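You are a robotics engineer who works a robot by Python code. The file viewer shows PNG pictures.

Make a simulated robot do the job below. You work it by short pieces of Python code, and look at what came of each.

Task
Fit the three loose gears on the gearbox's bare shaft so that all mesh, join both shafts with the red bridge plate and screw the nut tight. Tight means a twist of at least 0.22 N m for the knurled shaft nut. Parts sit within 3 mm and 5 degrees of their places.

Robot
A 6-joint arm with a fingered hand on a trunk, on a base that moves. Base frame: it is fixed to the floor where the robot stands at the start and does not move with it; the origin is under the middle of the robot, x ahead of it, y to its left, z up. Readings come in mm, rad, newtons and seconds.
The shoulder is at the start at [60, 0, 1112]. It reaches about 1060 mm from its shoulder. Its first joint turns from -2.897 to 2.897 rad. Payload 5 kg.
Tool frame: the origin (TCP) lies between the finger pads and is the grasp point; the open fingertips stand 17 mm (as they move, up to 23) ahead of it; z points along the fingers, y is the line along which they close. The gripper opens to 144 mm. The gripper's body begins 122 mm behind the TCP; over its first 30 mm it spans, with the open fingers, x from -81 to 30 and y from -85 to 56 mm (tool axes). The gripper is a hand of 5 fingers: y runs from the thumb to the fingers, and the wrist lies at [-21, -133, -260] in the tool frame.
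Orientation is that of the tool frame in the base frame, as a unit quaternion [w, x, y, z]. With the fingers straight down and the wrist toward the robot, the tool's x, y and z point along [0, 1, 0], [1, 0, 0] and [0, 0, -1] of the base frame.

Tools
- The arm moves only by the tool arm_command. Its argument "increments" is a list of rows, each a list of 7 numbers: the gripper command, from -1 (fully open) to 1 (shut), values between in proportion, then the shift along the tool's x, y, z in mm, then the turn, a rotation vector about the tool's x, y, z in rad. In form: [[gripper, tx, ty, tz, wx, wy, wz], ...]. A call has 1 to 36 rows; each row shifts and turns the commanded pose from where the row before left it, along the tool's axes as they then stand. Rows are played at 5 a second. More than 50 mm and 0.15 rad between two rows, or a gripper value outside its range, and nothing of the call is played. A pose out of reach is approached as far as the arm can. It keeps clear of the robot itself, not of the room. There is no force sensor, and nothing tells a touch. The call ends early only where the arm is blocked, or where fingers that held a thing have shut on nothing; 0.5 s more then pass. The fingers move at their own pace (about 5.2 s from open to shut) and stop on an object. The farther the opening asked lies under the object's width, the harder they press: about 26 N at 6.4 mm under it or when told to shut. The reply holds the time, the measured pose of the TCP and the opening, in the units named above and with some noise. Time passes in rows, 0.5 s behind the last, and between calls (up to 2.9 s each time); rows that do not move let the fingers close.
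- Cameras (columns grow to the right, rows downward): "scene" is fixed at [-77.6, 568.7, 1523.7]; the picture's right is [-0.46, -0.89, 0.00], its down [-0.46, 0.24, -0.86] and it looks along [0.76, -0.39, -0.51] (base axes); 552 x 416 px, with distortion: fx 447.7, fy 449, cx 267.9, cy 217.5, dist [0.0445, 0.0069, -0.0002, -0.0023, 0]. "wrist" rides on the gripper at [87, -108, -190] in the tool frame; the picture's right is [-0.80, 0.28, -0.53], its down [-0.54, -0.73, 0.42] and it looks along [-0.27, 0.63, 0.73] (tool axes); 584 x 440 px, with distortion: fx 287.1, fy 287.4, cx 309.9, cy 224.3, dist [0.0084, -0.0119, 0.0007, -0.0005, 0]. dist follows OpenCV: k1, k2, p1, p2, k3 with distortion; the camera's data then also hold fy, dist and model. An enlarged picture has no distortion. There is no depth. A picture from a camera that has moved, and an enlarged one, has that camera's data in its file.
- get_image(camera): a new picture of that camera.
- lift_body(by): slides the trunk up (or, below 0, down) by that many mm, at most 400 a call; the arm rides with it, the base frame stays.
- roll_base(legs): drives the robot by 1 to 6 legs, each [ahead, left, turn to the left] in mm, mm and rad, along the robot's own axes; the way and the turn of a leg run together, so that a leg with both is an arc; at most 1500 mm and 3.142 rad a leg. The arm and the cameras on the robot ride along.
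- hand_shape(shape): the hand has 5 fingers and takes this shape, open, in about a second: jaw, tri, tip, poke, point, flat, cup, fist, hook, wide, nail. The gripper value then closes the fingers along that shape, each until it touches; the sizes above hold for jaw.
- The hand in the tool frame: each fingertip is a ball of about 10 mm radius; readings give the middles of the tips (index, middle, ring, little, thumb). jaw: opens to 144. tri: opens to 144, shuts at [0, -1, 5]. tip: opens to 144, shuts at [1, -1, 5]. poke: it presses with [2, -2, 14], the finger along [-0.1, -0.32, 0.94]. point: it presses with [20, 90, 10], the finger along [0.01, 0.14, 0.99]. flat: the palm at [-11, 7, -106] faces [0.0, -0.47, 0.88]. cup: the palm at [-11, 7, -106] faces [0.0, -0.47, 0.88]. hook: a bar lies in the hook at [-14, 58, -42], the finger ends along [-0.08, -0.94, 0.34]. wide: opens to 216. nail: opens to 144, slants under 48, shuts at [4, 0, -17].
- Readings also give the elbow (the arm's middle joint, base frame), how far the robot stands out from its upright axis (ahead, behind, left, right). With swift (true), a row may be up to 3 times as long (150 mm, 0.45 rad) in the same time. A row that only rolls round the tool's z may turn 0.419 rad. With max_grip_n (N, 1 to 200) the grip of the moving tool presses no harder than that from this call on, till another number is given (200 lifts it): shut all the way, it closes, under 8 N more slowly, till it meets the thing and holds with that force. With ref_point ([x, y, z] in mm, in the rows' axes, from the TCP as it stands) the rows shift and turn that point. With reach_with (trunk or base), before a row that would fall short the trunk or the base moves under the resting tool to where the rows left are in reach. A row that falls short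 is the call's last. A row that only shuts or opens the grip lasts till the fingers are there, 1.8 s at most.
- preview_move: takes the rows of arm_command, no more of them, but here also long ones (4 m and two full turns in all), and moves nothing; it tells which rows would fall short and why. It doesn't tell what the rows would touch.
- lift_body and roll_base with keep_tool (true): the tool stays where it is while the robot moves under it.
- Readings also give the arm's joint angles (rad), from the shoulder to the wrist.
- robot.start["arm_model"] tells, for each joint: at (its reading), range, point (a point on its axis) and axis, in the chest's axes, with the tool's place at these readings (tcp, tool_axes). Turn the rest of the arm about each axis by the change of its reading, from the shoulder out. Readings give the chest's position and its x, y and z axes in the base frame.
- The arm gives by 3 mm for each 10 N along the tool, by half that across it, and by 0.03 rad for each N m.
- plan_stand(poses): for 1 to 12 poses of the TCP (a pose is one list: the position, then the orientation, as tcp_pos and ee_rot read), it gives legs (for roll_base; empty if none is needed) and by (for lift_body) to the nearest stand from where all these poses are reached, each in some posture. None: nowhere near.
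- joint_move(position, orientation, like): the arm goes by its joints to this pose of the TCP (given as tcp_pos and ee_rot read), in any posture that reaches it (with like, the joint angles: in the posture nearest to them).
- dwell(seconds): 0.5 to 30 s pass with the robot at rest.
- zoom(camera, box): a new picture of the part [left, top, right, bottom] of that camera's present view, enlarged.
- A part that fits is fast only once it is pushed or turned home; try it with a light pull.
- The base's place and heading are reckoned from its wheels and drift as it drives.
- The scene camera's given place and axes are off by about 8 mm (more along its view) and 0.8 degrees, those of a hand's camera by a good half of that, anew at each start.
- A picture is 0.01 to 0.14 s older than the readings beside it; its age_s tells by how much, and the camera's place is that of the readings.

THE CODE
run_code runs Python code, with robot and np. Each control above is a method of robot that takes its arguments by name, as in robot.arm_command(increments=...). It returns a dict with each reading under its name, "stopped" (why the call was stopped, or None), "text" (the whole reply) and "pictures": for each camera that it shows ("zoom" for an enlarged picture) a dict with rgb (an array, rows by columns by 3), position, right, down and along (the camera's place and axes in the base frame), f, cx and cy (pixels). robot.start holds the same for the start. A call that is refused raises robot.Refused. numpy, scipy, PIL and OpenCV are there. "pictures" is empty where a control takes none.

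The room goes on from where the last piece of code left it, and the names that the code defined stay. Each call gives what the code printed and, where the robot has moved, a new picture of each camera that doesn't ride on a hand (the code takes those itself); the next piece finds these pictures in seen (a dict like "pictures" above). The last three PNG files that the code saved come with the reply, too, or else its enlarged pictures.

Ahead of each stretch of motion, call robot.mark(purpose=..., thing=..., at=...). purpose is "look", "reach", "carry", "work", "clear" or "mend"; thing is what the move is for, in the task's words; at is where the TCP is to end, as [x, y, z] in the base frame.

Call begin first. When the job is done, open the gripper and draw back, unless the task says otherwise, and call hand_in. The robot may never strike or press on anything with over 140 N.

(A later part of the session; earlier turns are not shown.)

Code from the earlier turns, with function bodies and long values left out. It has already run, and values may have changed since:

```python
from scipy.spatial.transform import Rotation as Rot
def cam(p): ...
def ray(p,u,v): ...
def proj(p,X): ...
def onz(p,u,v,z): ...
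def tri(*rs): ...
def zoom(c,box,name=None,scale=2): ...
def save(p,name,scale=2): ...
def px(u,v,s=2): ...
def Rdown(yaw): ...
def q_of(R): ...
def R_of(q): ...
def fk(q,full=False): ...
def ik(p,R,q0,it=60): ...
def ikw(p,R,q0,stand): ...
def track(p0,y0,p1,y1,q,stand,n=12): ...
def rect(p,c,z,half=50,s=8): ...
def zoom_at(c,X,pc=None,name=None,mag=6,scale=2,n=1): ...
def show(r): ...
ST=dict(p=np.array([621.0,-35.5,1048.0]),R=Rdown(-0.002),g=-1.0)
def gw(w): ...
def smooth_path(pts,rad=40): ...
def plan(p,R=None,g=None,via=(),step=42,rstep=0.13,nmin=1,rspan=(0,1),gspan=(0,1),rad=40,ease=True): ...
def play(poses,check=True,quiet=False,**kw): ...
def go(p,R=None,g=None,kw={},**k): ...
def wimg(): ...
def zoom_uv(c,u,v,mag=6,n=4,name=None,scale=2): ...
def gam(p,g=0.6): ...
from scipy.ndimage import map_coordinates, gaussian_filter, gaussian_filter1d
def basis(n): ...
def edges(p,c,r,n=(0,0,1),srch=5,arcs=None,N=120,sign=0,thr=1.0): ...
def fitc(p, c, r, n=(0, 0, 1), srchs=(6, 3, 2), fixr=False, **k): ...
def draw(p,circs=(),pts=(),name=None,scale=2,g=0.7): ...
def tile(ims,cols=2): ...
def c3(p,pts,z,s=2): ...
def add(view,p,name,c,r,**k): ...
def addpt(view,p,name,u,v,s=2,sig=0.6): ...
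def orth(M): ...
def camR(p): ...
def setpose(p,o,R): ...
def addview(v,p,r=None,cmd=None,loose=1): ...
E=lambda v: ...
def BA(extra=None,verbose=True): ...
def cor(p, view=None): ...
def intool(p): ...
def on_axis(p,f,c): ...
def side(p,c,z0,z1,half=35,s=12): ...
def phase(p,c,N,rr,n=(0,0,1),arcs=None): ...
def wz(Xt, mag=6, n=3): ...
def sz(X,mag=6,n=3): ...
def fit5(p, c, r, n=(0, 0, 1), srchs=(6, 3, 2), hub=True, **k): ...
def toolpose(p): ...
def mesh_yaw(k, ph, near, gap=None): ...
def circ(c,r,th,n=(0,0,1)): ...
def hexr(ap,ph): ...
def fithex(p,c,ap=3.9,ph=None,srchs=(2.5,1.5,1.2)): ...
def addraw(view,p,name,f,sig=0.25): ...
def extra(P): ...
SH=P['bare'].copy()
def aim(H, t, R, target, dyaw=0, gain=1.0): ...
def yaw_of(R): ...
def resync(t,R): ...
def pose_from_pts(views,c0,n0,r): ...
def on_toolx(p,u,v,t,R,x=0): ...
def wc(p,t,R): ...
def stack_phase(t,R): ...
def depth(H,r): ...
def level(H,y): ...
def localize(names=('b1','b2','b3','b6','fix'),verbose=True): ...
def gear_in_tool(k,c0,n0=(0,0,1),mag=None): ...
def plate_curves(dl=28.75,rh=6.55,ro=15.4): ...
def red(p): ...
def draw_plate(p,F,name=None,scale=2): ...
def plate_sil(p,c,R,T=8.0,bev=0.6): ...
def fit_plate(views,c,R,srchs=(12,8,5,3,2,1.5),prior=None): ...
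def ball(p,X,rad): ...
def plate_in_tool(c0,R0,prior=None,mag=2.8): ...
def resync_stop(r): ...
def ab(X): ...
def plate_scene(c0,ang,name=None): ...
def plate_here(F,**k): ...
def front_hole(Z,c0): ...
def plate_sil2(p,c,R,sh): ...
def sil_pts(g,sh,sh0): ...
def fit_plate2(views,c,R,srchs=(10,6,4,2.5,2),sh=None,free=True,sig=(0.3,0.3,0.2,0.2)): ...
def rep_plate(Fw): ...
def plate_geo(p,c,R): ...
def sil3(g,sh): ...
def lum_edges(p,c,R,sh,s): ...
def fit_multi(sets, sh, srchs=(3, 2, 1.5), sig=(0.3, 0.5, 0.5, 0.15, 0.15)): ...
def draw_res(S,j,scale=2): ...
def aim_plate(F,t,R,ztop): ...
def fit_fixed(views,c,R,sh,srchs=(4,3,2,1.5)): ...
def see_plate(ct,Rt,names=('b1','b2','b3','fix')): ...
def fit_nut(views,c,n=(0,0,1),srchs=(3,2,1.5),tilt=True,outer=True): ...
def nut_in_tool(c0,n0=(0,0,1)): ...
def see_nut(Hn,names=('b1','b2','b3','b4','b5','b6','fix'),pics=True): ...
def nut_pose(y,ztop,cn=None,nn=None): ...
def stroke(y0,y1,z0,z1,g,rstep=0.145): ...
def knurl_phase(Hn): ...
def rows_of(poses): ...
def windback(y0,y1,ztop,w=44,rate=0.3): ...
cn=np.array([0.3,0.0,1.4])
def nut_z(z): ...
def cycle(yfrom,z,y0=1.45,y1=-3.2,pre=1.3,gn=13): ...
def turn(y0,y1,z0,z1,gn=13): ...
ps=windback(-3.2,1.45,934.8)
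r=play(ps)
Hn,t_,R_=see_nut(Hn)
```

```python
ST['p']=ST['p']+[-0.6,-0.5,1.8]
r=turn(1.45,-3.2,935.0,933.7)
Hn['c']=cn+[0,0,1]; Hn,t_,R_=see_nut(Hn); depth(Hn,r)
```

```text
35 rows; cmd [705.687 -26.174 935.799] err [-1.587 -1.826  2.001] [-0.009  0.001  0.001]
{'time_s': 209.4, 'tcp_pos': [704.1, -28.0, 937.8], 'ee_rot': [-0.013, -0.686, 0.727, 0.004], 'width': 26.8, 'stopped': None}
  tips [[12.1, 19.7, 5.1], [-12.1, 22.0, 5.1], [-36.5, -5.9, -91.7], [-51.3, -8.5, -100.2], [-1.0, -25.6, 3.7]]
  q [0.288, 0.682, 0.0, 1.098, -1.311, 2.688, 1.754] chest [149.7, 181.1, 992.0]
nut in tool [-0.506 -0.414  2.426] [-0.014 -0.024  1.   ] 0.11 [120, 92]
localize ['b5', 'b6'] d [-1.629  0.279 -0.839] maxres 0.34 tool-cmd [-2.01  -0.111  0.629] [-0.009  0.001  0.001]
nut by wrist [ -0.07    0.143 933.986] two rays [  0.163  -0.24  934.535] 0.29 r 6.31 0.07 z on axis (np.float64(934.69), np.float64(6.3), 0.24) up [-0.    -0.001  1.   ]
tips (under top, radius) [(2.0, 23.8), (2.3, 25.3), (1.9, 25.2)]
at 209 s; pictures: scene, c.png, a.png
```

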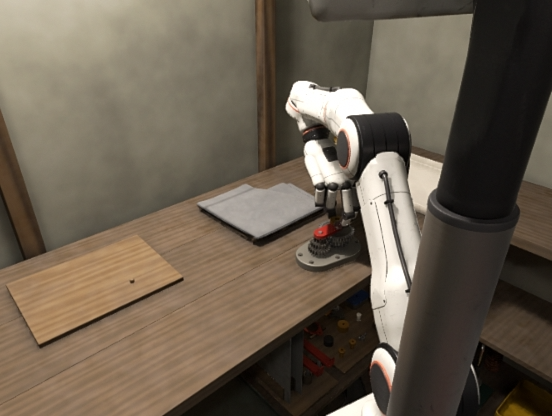

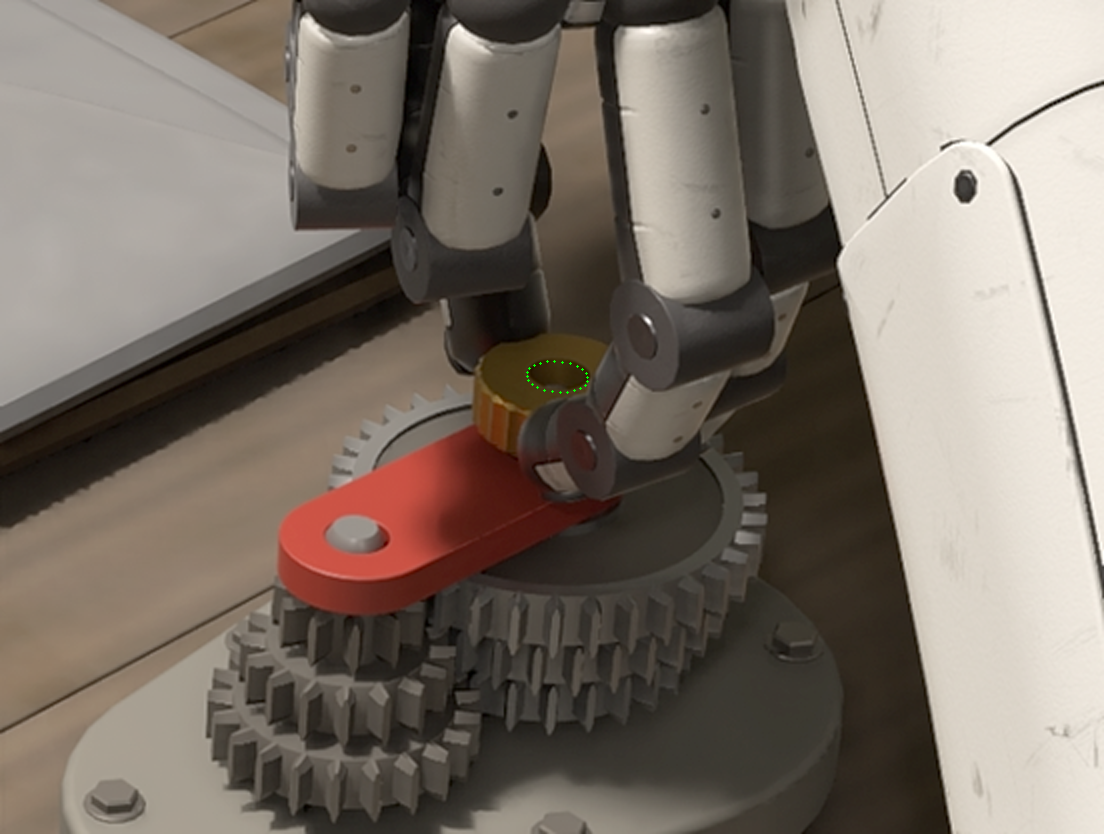

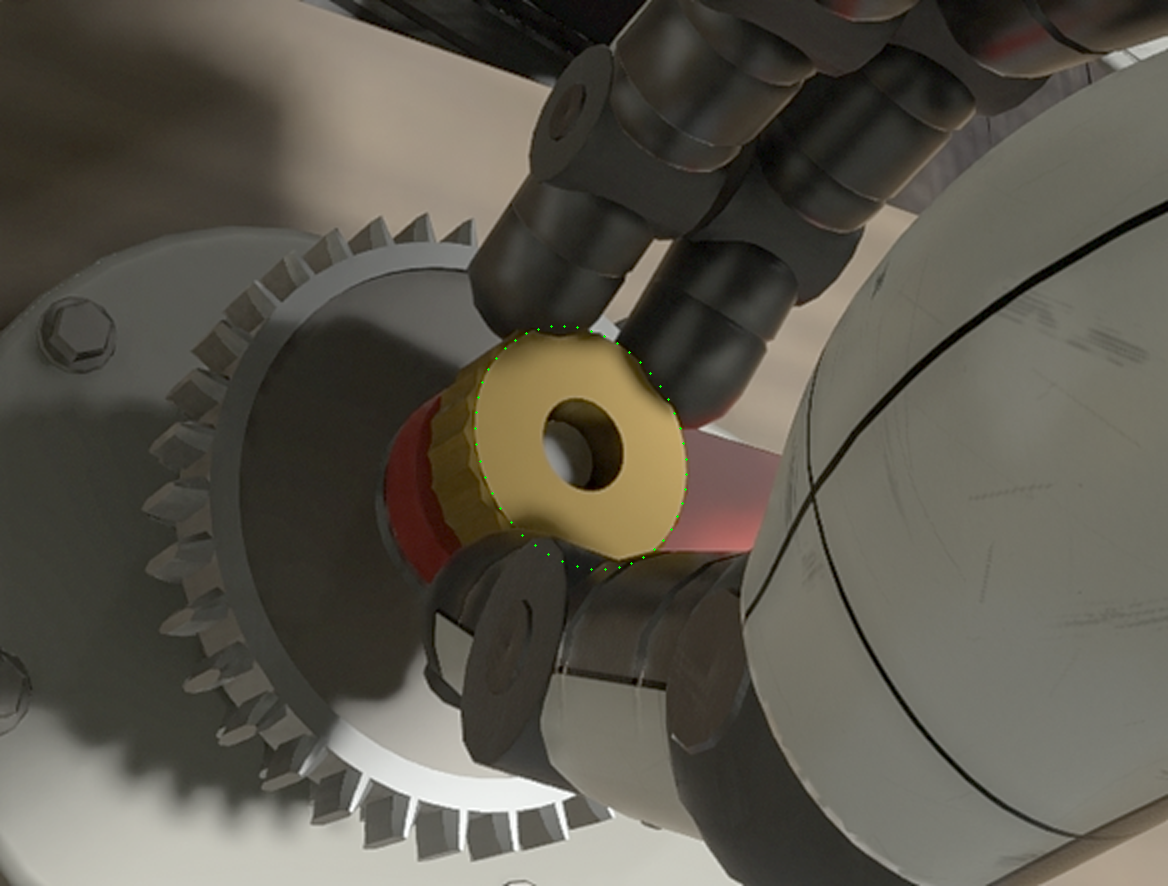

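```python
ps=windback(-3.2,1.45,934.3)
robot.mark(purpose="reach",thing="knurled shaft nut",at=[float(a) for a in ps[-1][0]])
r=play(ps)
Hn,t_,R_=see_nut(Hn); depth(Hn,r)
```

```text
20 rows; cmd [705.927 -26.551 936.399] err [-1.627 -0.949  1.601] [-0.001 -0.002  0.005]
{'time_s': 215.2, 'tcp_pos': [704.3, -27.5, 938.0], 'ee_rot': [0.003, 0.058, 0.998, 0.013], 'width': 45.1, 'stopped': None}
  tips [[13.1, 30.9, 4.9], [-10.8, 31.3, 5.2], [-34.6, -9.7, -78.2], [-52.3, -11.4, -88.0], [0.4, -33.8, 4.2]]
  q [0.609, 0.506, 0.0, 1.372, -0.063, 1.969, -2.794] chest [149.3, 180.6, 992.0]
nut in tool [0.142 1.042 2.95 ] [ 0.011 -0.027  1.   ] 0.16 [120, 109]
localize ['b2', 'b5'] d [-0.419  1.194 -0.948] maxres 0.09 tool-cmd [-1.817 -0.406  0.38 ] [-0.    -0.004  0.006]
nut by wrist [ -0.013   0.146 933.857] two rays [ -0.296  -0.204 934.644] 0.28 r 6.28 0.07 z on axis (np.float64(934.69), np.float64(6.27), 0.24) up [0.004 0.    1.   ]
tips (under top, radius) [(1.3, 32.6), (1.3, 32.2), (2.2, 34.8)]
at 215 s; pictures: scene, c.png, a.png
```

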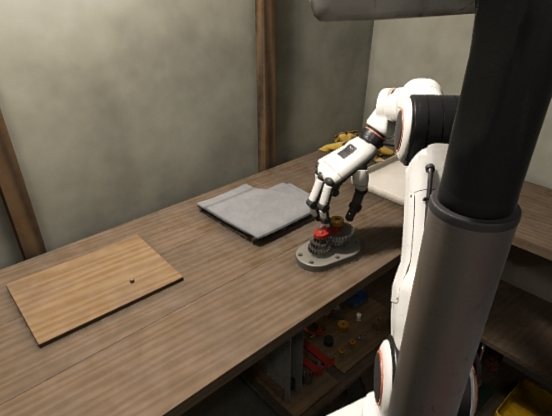

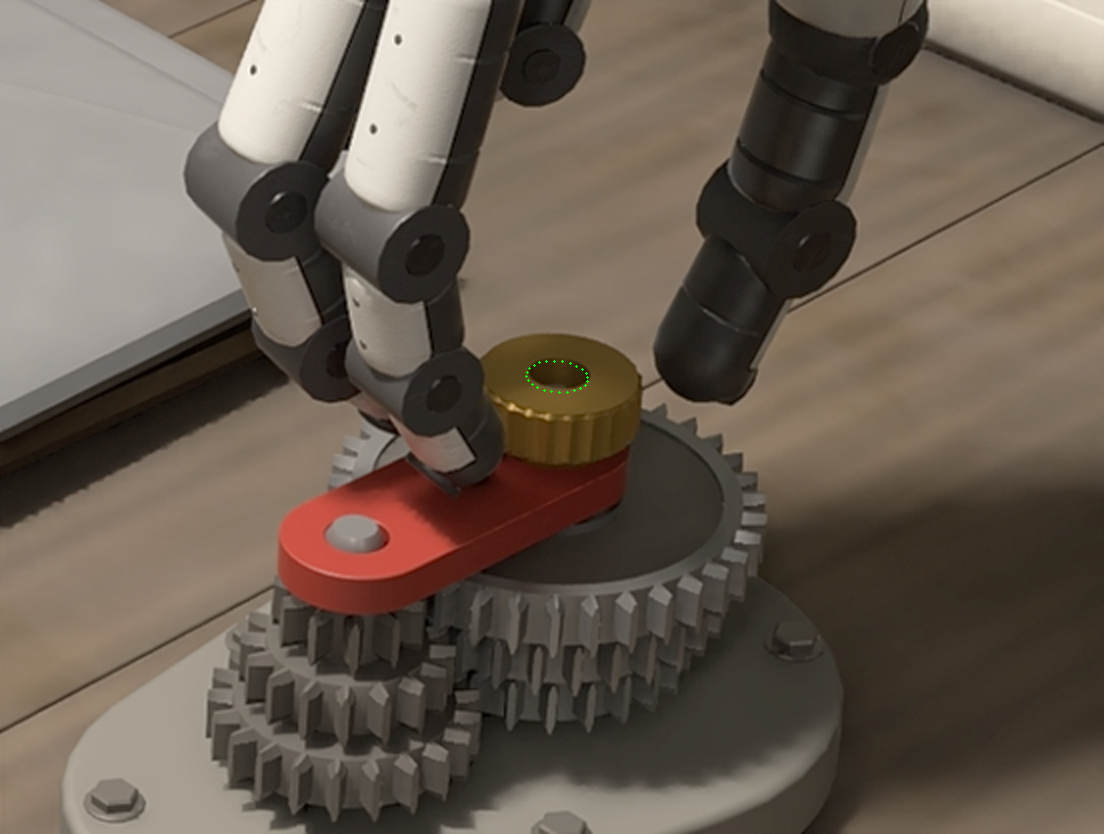

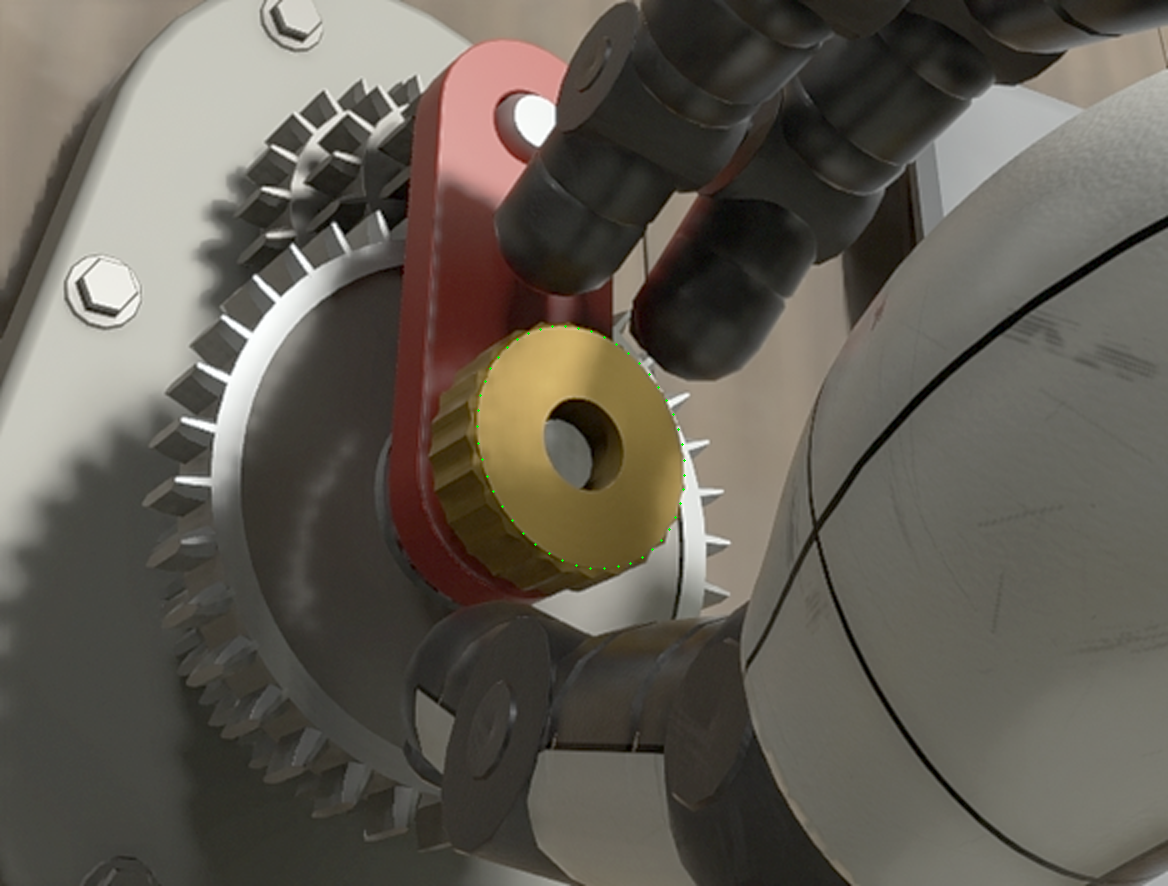

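```python
ST['p']=ST['p']+[-0.2,-0.6,0.9]
r=turn(1.45,-2.3,934.1,933.1)
Hn['c']=cn+[0,0,1]; Hn,t_,R_=see_nut(Hn); depth(Hn,r); print(knurl_phase(Hn))
```

```text
29 rows; cmd [705.429 -26.244 935.199] err [-0.929  0.844  1.601] [-0.004 -0.003  0.004]
{'time_s': 222.3, 'tcp_pos': [704.5, -25.4, 936.8], 'ee_rot': [0.015, 0.935, -0.355, 0.001], 'width': 25.3, 'stopped': None}
  tips [[11.9, 22.5, 5.5], [-12.7, 22.1, 5.5], [-35.5, -5.8, -92.9], [-53.6, -6.7, -99.7], [-4.8, -23.9, 3.8]]
  q [0.145, 0.415, 0.0, 1.51, -1.201, 1.969, 1.6] chest [147.8, 179.7, 992.7]
nut in tool [0.678 0.257 2.469] [-0.006 -0.021  1.   ] 0.27 [119, 81]
localize ['b1', 'b2', 'b6'] d [-0.908  0.283 -0.499] maxres 0.5 tool-cmd [-1.075  1.056  0.729] [-0.004 -0.001  0.006]
nut by wrist [  0.537   0.074 933.475] two rays [  0.296  -0.175 933.373] 0.51 r 6.27 0.05 z on axis (np.float64(933.71), np.float64(6.27), 0.18) up [0.001 0.009 1.   ]
tips (under top, radius) [(2.5, 25.0), (2.7, 25.7), (1.9, 24.7)]
0.006939541072509085
at 222 s; pictures: scene, c.png, a.png
```

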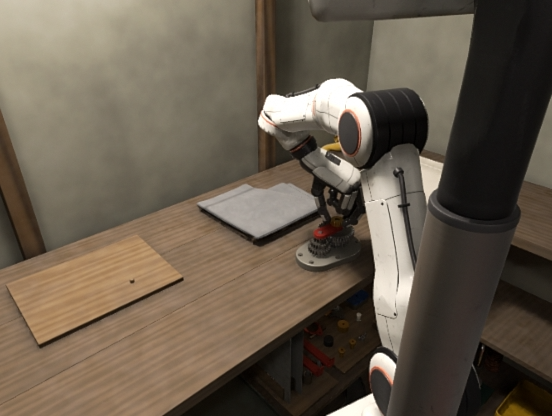

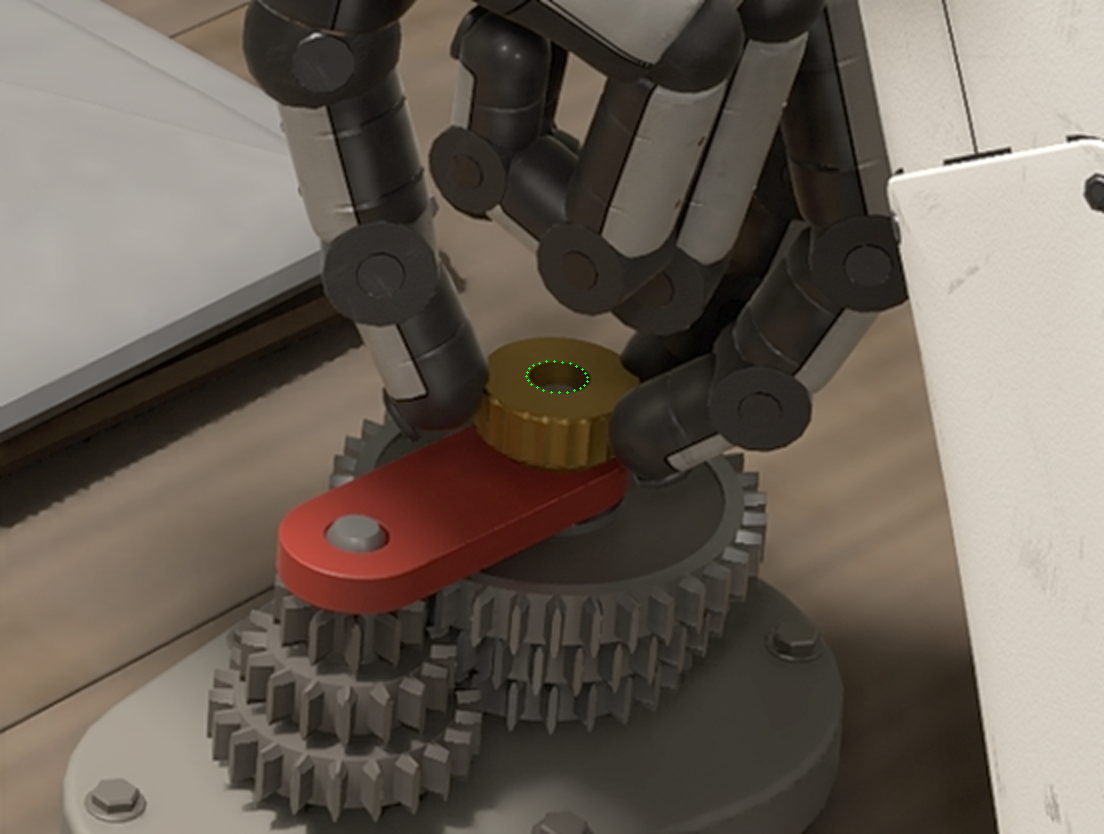

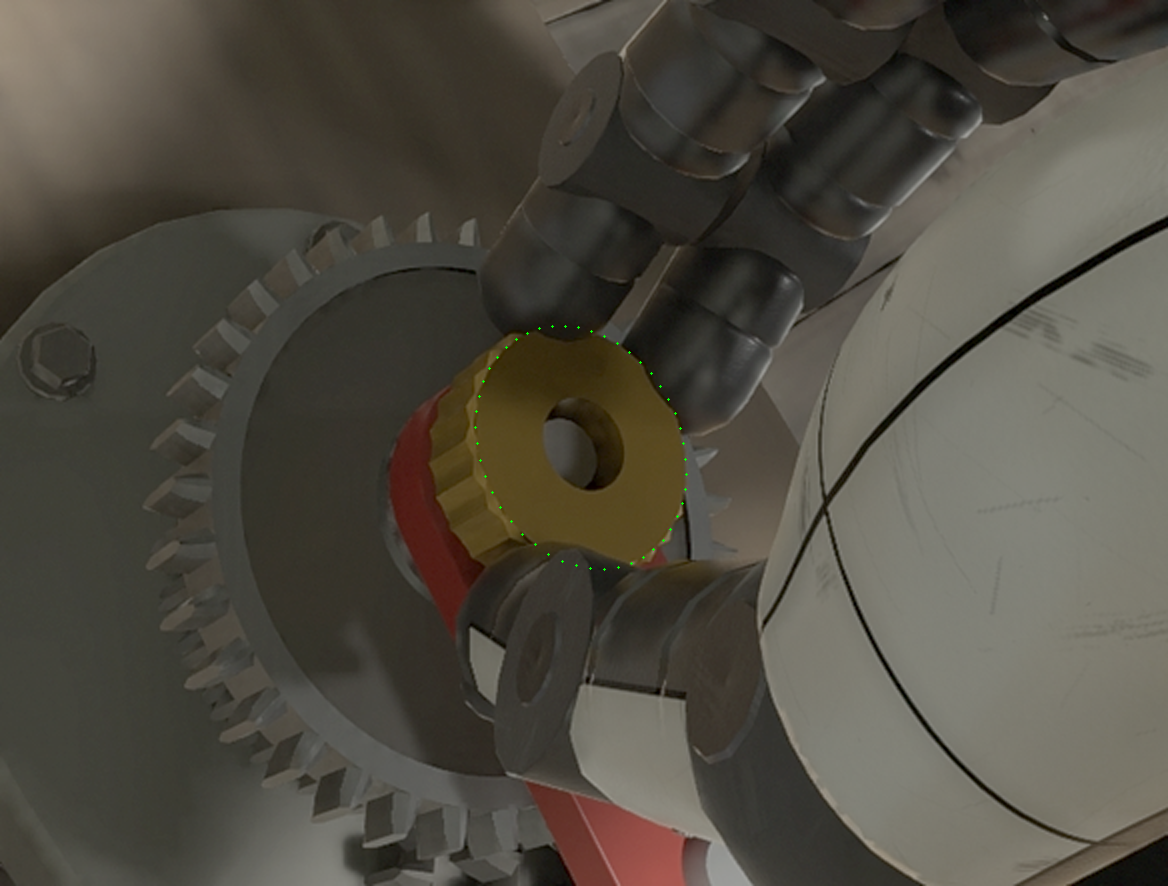

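```python
ZA=sz(np.r_[SH[:2],927],mag=12,n=8); WA=Hn
ps=stroke(-2.3,-3.2,933.1,932.8,gw(20),rstep=0.147)
robot.mark(purpose="work",thing="knurled shaft nut",at=[float(a) for a in ps[-1][0]])
r=play(ps)
Hn,t_,R_=see_nut(Hn); depth(Hn,r); print(knurl_phase(Hn))
```

```text
8 rows; cmd [705.687 -26.174 934.899] err [-0.287 -0.626  2.601] [ 0.003 -0.002  0.005]
{'time_s': 224.3, 'tcp_pos': [705.4, -26.8, 937.5], 'ee_rot': [-0.008, -0.688, 0.726, 0.007], 'width': 26.1, 'stopped': None}
  tips [[11.4, 19.1, 4.8], [-11.3, 21.7, 4.4], [-35.5, -5.8, -92.9], [-53.6, -6.7, -99.7], [1.6, -24.3, 4.5]]
  q [0.291, 0.684, 0.0, 1.093, -1.312, 2.697, 1.737] chest [148.2, 179.2, 992.7]
nut in tool [-0.591 -0.112  3.748] [ 0.    -0.021  1.   ] 0.17 [120, 87]
localize ['b5', 'b6'] d [-2.205  0.521 -0.335] maxres 0.13 tool-cmd [-1.468 -0.168  2.103] [ 0.001 -0.     0.005]
nut by wrist [  0.148   0.208 933.25 ] two rays [  0.214  -0.127 933.583] 0.43 r 6.26 0.07 z on axis (np.float64(933.72), np.float64(6.26), 0.18) up [0.002 0.004 1.   ]
tips (under top, radius) [(0.7, 22.7), (0.2, 24.3), (1.3, 24.3)]
-0.014962151325728272
at 224 s; pictures: scene, c.png, a.png
```

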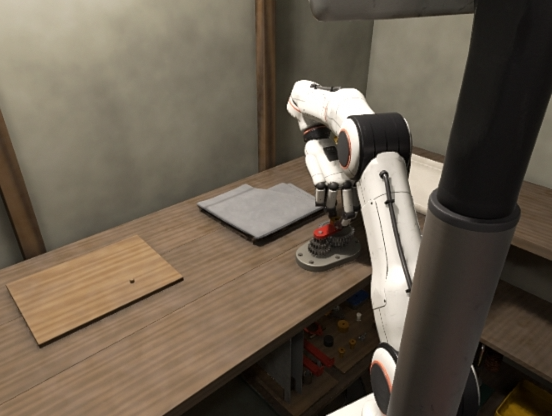

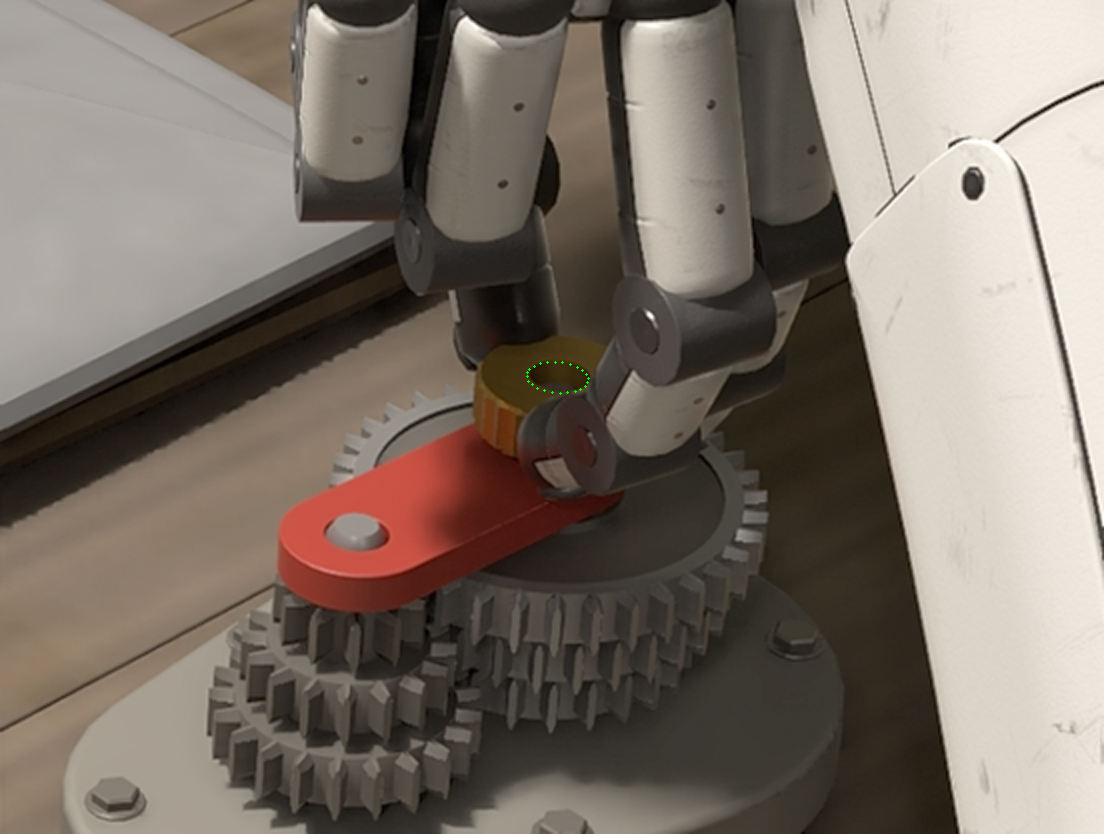

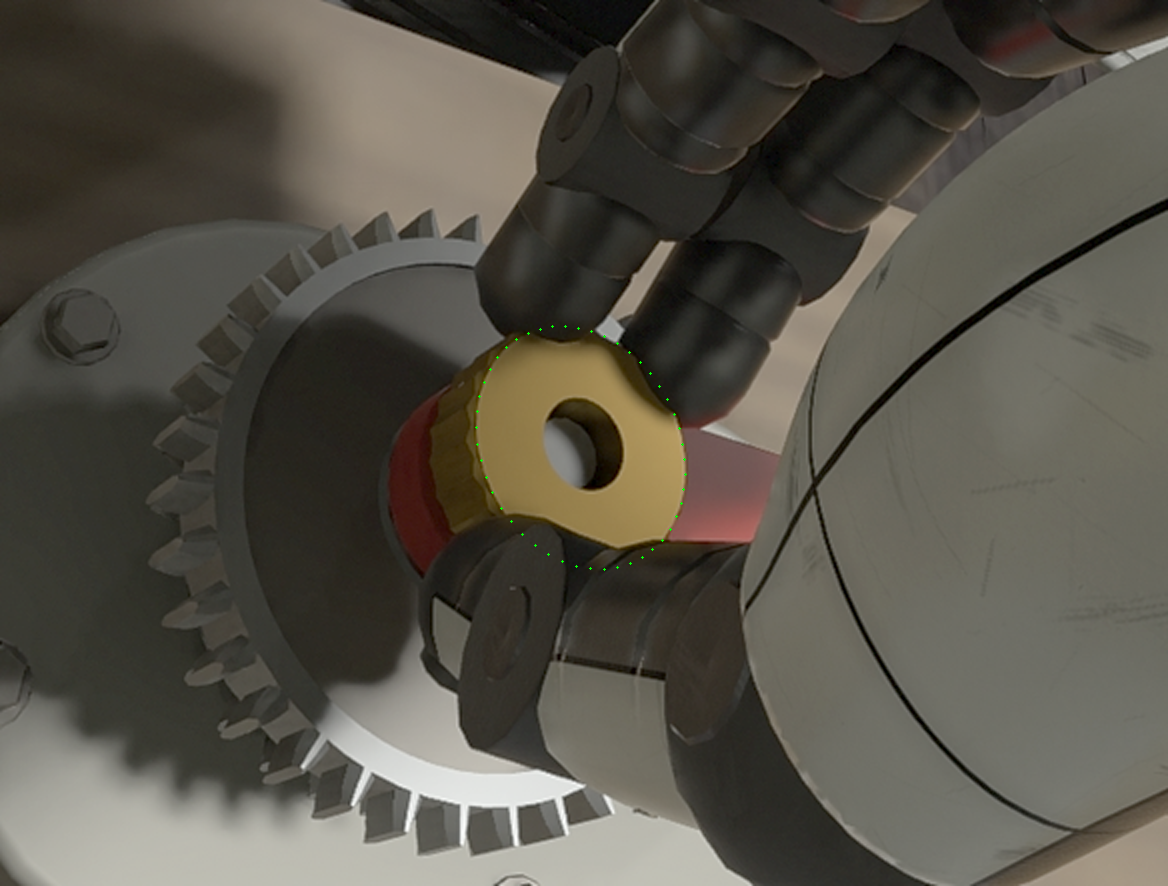

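```python
g=gw(42)
ps=[(ST['p'].copy(),ST['R'].copy(),g)]+stroke(-3.2,-2.4,932.8,930.6,g,rstep=0.147)
robot.mark(purpose="reach",thing="knurled shaft nut",at=[float(a) for a in ps[-1][0]])
r=play(ps)
Hn['c']=cn.copy(); Hn,t_,R_=see_nut(Hn); depth(Hn,r); print(knurl_phase(Hn))
ZB=sz(np.r_[SH[:2],927],mag=12,n=8)
save(np.hstack([gam(ZA,.6),gam(ZB,.6)]),'b.png',1.5)
```

```text
8 rows; cmd [705.454 -26.225 932.699] err [-0.554 -1.175  3.801] [ 0.001 -0.004  0.006]
{'time_s': 227.1, 'tcp_pos': [704.9, -27.4, 936.5], 'ee_rot': [0.012, 0.916, -0.4, 0.0], 'width': 42.9, 'stopped': None}
  tips [[12.2, 31.8, 5.9], [-12.0, 31.1, 6.0], [-35.0, -10.3, -79.0], [-50.3, -10.5, -88.0], [0.0, -32.3, 3.5]]
  q [0.161, 0.452, 0.0, 1.459, -1.203, 2.044, 1.618] chest [147.9, 179.5, 992.7]
nut in tool [-0.457 -0.332  1.295] [-0.009 -0.025  1.   ] 0.29 [119, 105]
localize ['b1', 'b2', 'b6'] d [-0.958  0.56  -0.759] maxres 0.44 tool-cmd [-0.884 -0.281  2.167] [ 0.002 -0.004  0.008]
nut by wrist [  0.359   0.003 933.559] two rays [  0.203  -0.196 933.547] 0.45 r 6.27 0.04 z on axis (np.float64(933.82), np.float64(6.27), 0.24) up [-0.003 -0.002  1.   ]
tips (under top, radius) [(3.7, 34.6), (4.0, 33.6), (3.0, 31.9)]
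0.022757039248130318
at 227 s; pictures: scene, c.png, a.png, b.png
```

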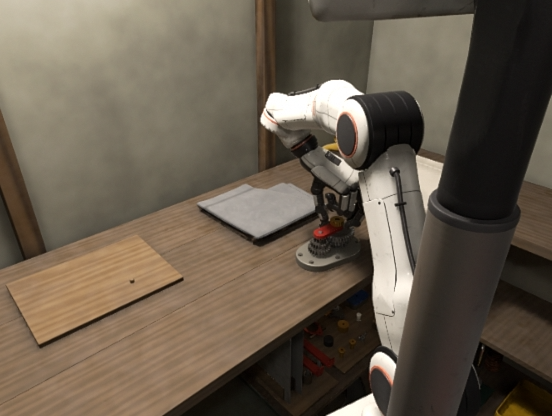

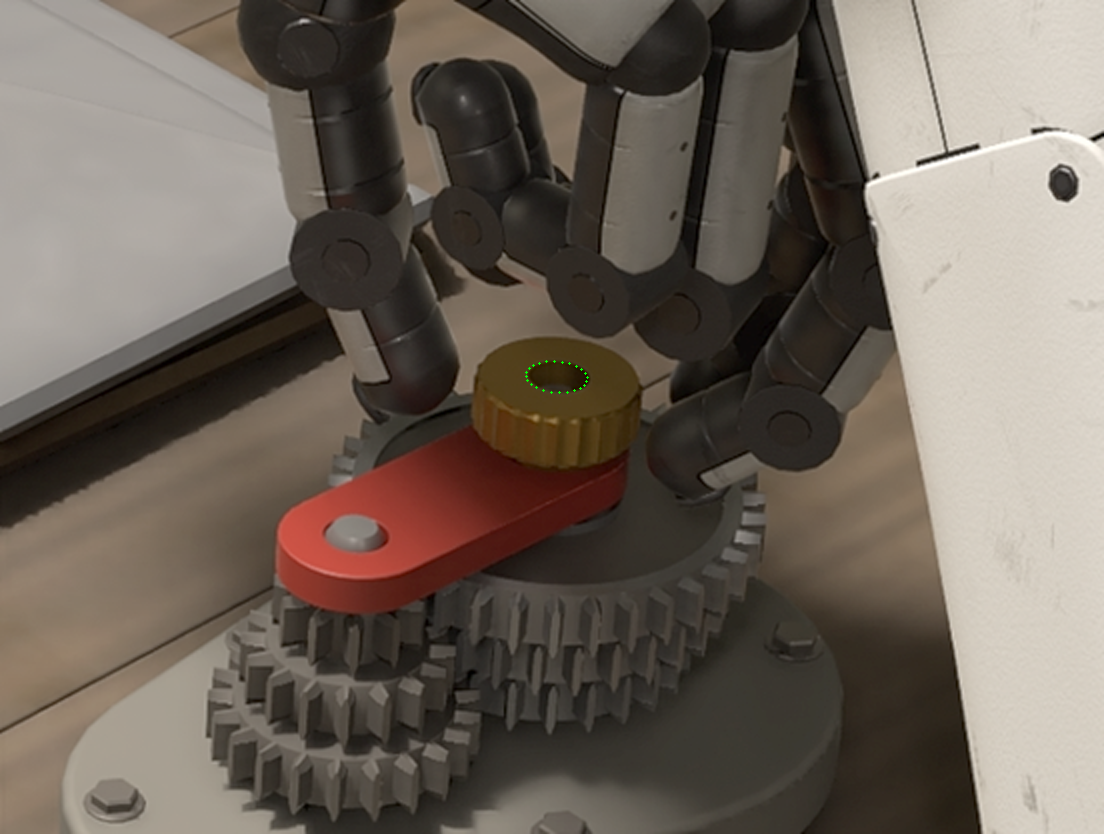

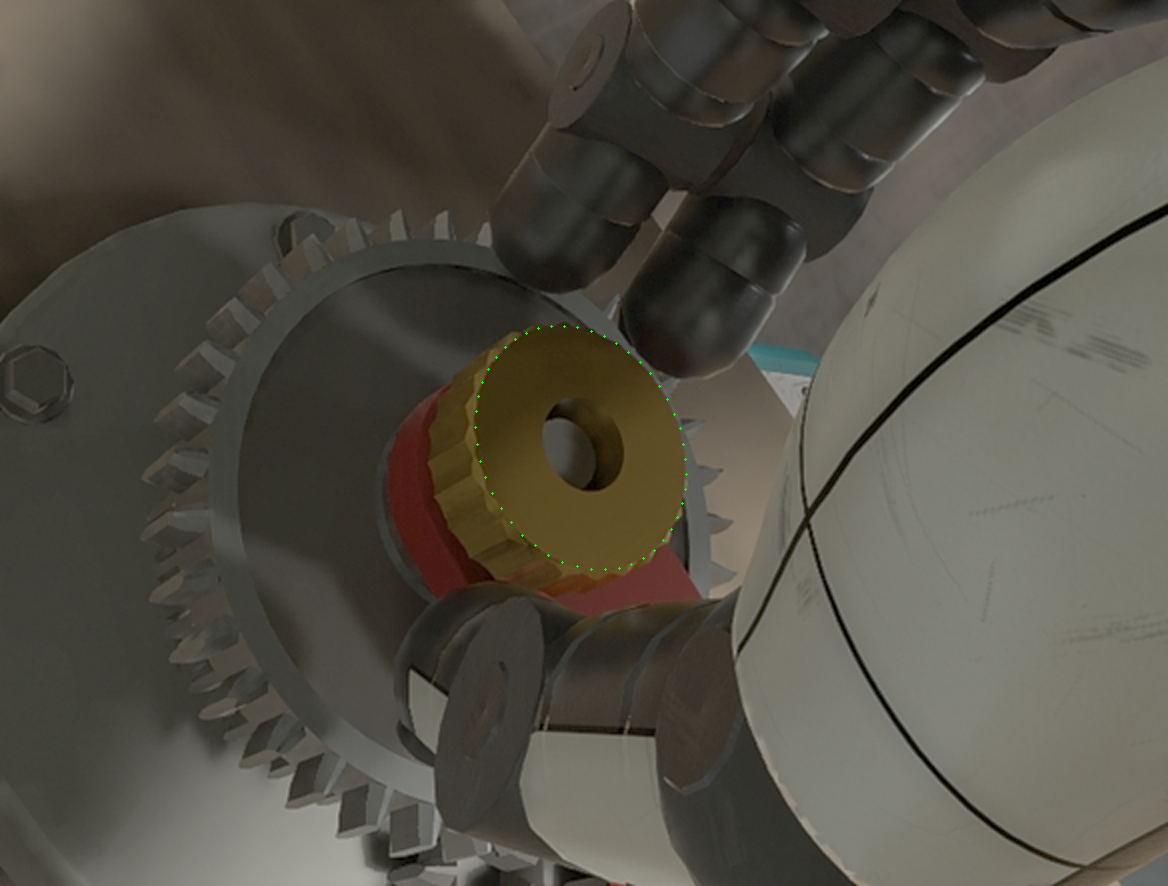

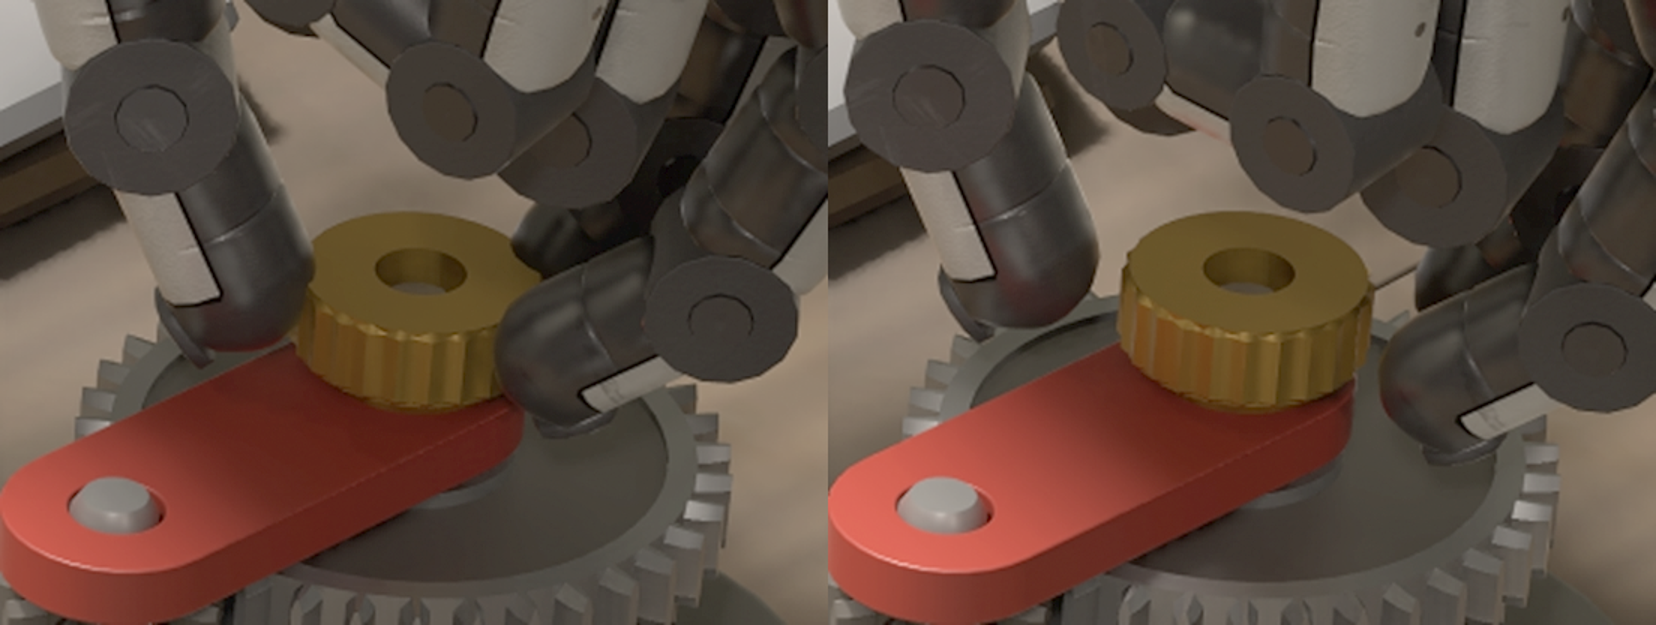

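```python
def unwrap(Z,ztop=933.75,half=1.25):
    f=fitc(Z,np.r_[SH[:2],ztop],6.31,srchs=(6,3,2),sign=1); c=onz(Z,*f['uv'],ztop)
    th=2.49+np.linspace(-half,half,1000); hs=np.linspace(-1,13,110)
    X=np.stack([c[0]+17.1*np.cos(th)[None]+0*hs[:,None],c[1]+17.1*np.sin(th)[None]+0*hs[:,None],ztop-hs[:,None]+0*th[None]],-1).reshape(-1,3)
    uv=proj(Z,X); g=gam(Z,.6)
    return np.stack([map_coordinates(g[...,k].astype(float),uv[:,::-1].T,order=1).reshape(110,1000) for k in range(3)],-1).astype(np.uint8)
def yawerr(n=12):
    v=[]
    for i in range(n):
        t,R=toolpose(wimg()); v.append(np.r_[t-ST['p'],Rot.from_matrix(R@ST['R'].T).as_rotvec()*1000])
    v=np.array(v); print('tool-cmd (mm, mrad)',v.mean(0),'sd',v.std(0)); return v.mean(0)
UN=[unwrap(ZA),unwrap(ZB)]
e0=yawerr()
ST['p']=ST['p']+[0.3,-0.3,2.5]
z=932.2
p0,R0_=nut_pose(-2.4,z); print(p0-ST['p'])
ps=[(p0,R0_,gw(36)),(p0,R0_,gw(14))]+stroke(-2.4,-2.65,z,z-0.1,gw(14),rstep=0.07)
robot.mark(purpose="work",thing="knurled shaft nut",at=[float(a) for a in ps[-1][0]])
r=play(ps,max_grip_n=30)
e1=yawerr()
Hn['c']=cn-[0,0,2]; Hn,t_,R_=see_nut(Hn); depth(Hn,r); print(knurl_phase(Hn))
ZC_=sz(np.r_[SH[:2],927],mag=12,n=8); UN.append(unwrap(ZC_))
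save(np.vstack(UN),'b.png',1.5)
```

```text
tool-cmd (mm, mrad) [ 0.074 -0.842  2.925  2.547 -4.252  7.77 ] sd [0. 0. 0. 0. 0. 0.]
[-0.3  0.3 -0.9]
7 rows; cmd [705.521 -26.189 934.199] err [ 0.079 -0.211  0.901] [-0.001 -0.002  0.007]
{'time_s': 229.5, 'tcp_pos': [705.6, -26.4, 935.1], 'ee_rot': [0.012, 0.86, -0.511, -0.002], 'width': 27.9, 'stopped': None}
  tips [[12.1, 20.5, 4.4], [-12.8, 22.5, 4.3], [-36.5, -5.9, -92.8], [-52.2, -8.2, -99.8], [-3.5, -22.7, 3.0]]
  q [0.19, 0.538, 0.0, 1.332, -1.234, 2.25, 1.663] chest [148.5, 179.9, 990.6]
tool-cmd (mm, mrad) [ 1.717 -1.874 -0.078 -2.878 -0.772  8.409] sd [0. 0. 0. 0. 0. 0.]
nut in tool [-0.653  0.715  0.312] [-0.004 -0.022  1.   ] 0.23 [118, 87]
localize ['b1', 'b4', 'b6'] d [-1.718  1.823 -0.325] maxres 0.88 tool-cmd [-0.001 -0.051 -0.403] [-0.003 -0.001  0.01 ]
nut by wrist [  0.444  -0.043 933.496] two rays [  0.245  -0.196 933.406] 0.4 r 6.22 0.05 z on axis (np.float64(933.66), np.float64(6.22), 0.2) up [-0.     0.007  1.   ]
tips (under top, radius) [(3.6, 23.6), (3.5, 25.0), (3.2, 23.5)]
0.01710829672262074
at 229 s; pictures: scene, c.png, a.png, b.png
```

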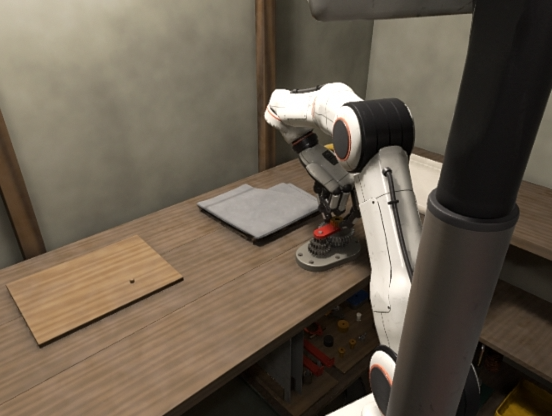

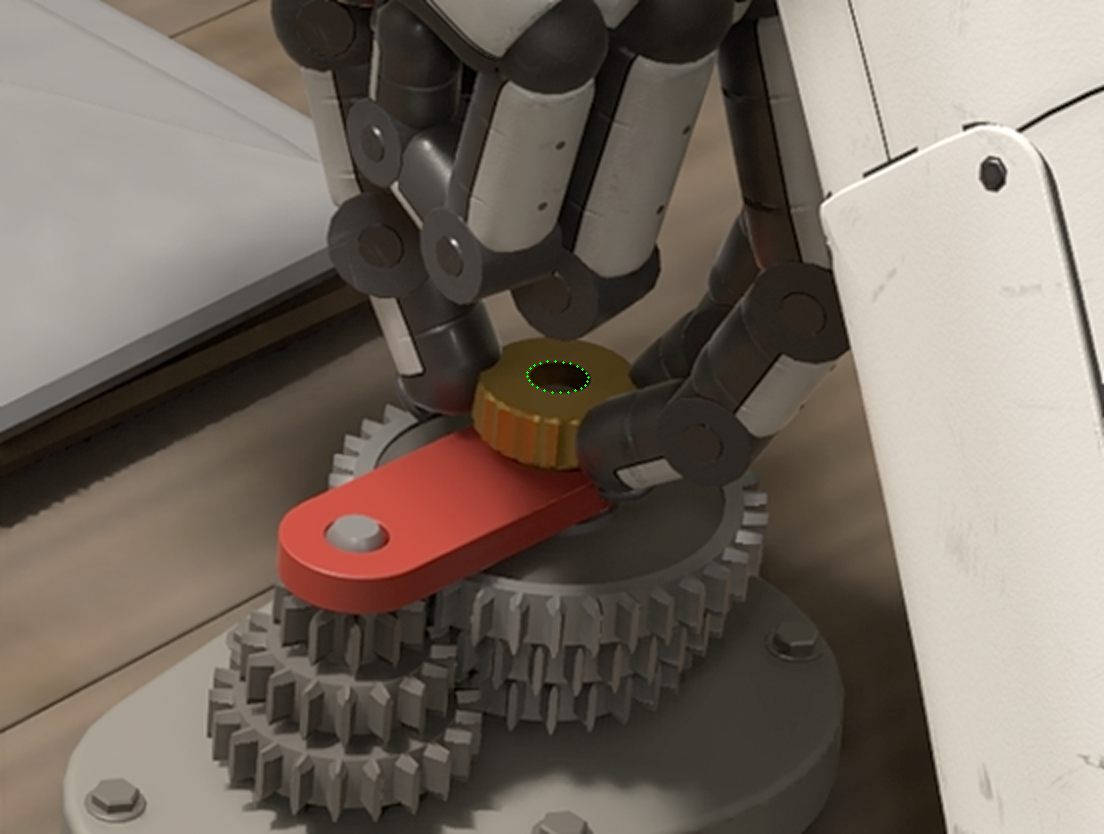

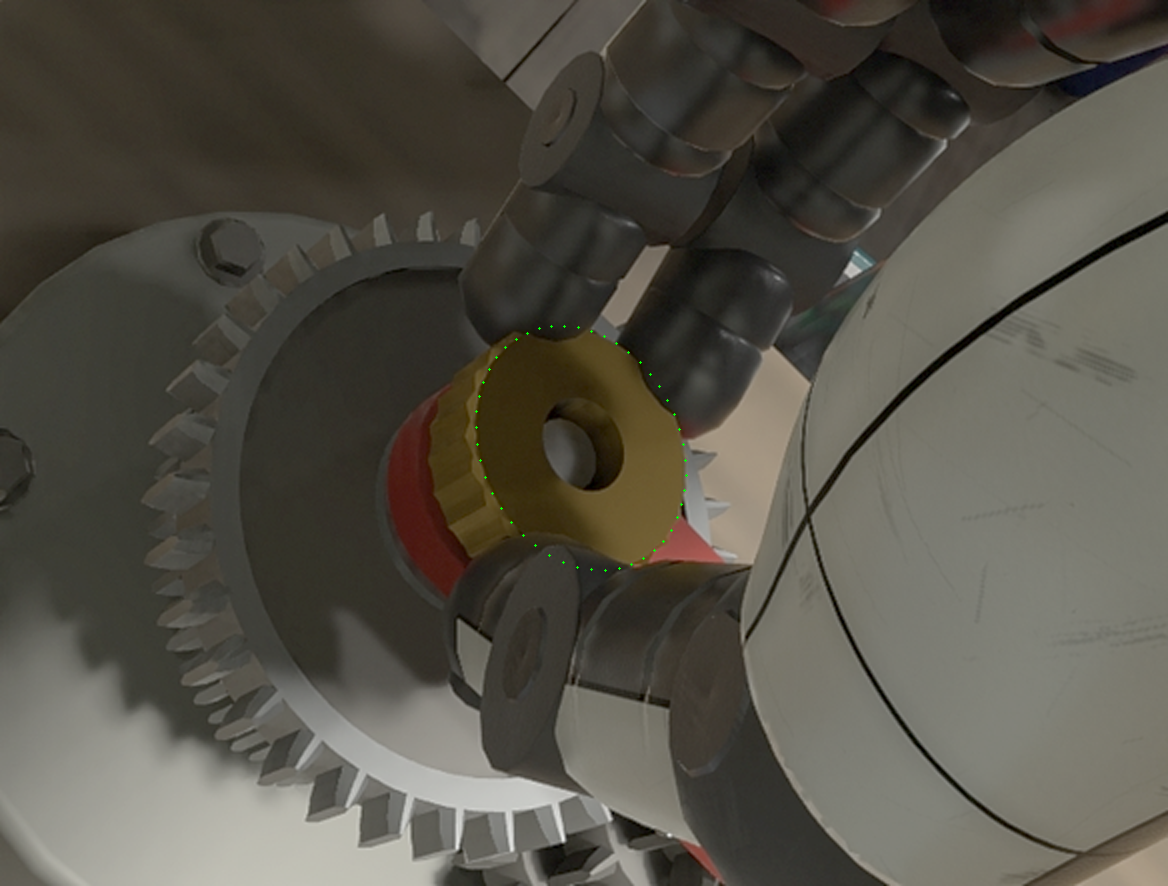

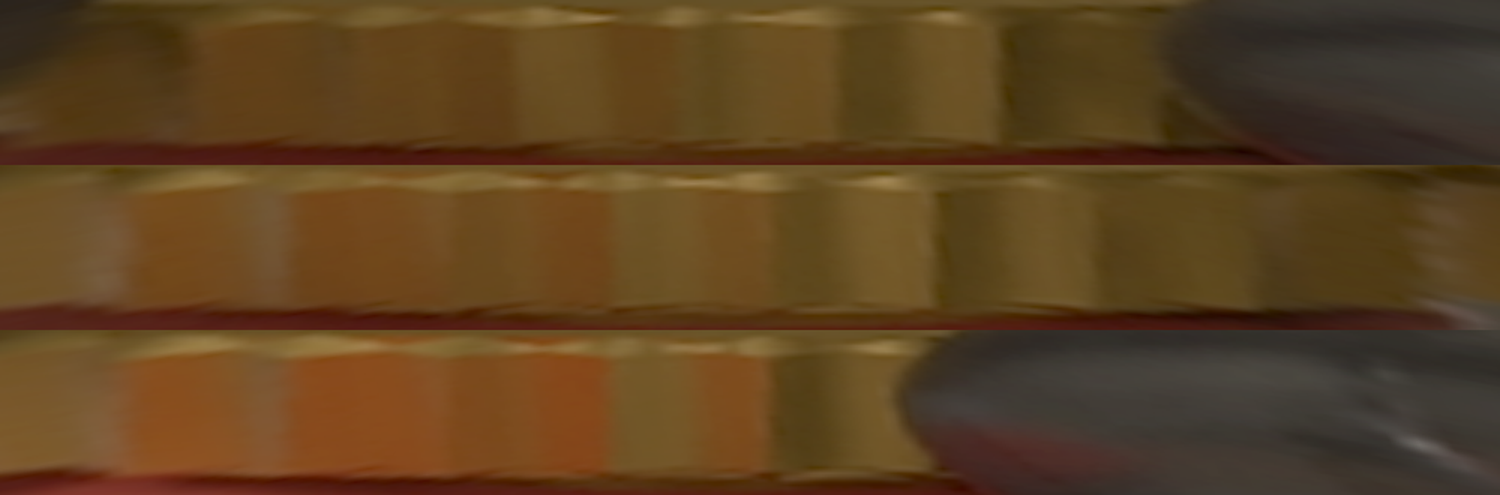

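```python
ps=stroke(-2.65,-2.84,z-0.1,z-0.15,gw(14),rstep=0.07)
robot.mark(purpose="work",thing="knurled shaft nut",at=[float(a) for a in ps[-1][0]])
r=play(ps)
e2=yawerr(1)
Hn,t_,R_=see_nut(Hn); depth(Hn,r); print(knurl_phase(Hn))
ZD_=sz(np.r_[SH[:2],927],mag=12,n=8); UN.append(unwrap(ZD_))
save(np.vstack(UN),'b.png',1.5)
```

```text
4 rows; cmd [705.577 -26.174 934.149] err [-0.077 -0.626  0.951] [ 0.    -0.001  0.022]
{'time_s': 230.4, 'tcp_pos': [705.5, -26.8, 935.1], 'ee_rot': [0.011, 0.812, -0.584, -0.004], 'width': 27.5, 'stopped': None}
  tips [[13.3, 20.2, 4.4], [-12.8, 22.5, 4.3], [-36.5, -5.9, -92.8], [-52.2, -8.2, -99.8], [-3.9, -22.6, 3.1]]
  q [0.22, 0.592, 0.0, 1.246, -1.253, 2.391, 1.689] chest [148.5, 179.9, 990.6]
tool-cmd (mm, mrad) [ 0.96  -1.105 -0.033 -0.606 -1.712 23.068] sd [0. 0. 0. 0. 0. 0.]
nut in tool [-0.74   0.689  0.388] [-0.005 -0.016  1.   ] 0.21 [119, 92]
localize ['b1', 'b4', 'b6', 'fix'] d [-1.297  0.688 -0.417] maxres 1.06 tool-cmd [-0.337 -0.418 -0.45 ] [-0.001 -0.002  0.027]
nut by wrist [  0.211  -0.142 933.321] two rays [  0.198  -0.314 933.455] 0.35 r 6.22 0.05 z on axis (np.float64(933.7), np.float64(6.22), 0.3) up [0.005 0.004 1.   ]
tips (under top, radius) [(3.6, 24.1), (3.6, 25.0), (3.1, 23.5)]
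-0.12632471453766955
at 230 s; pictures: scene, c.png, a.png, b.png
```

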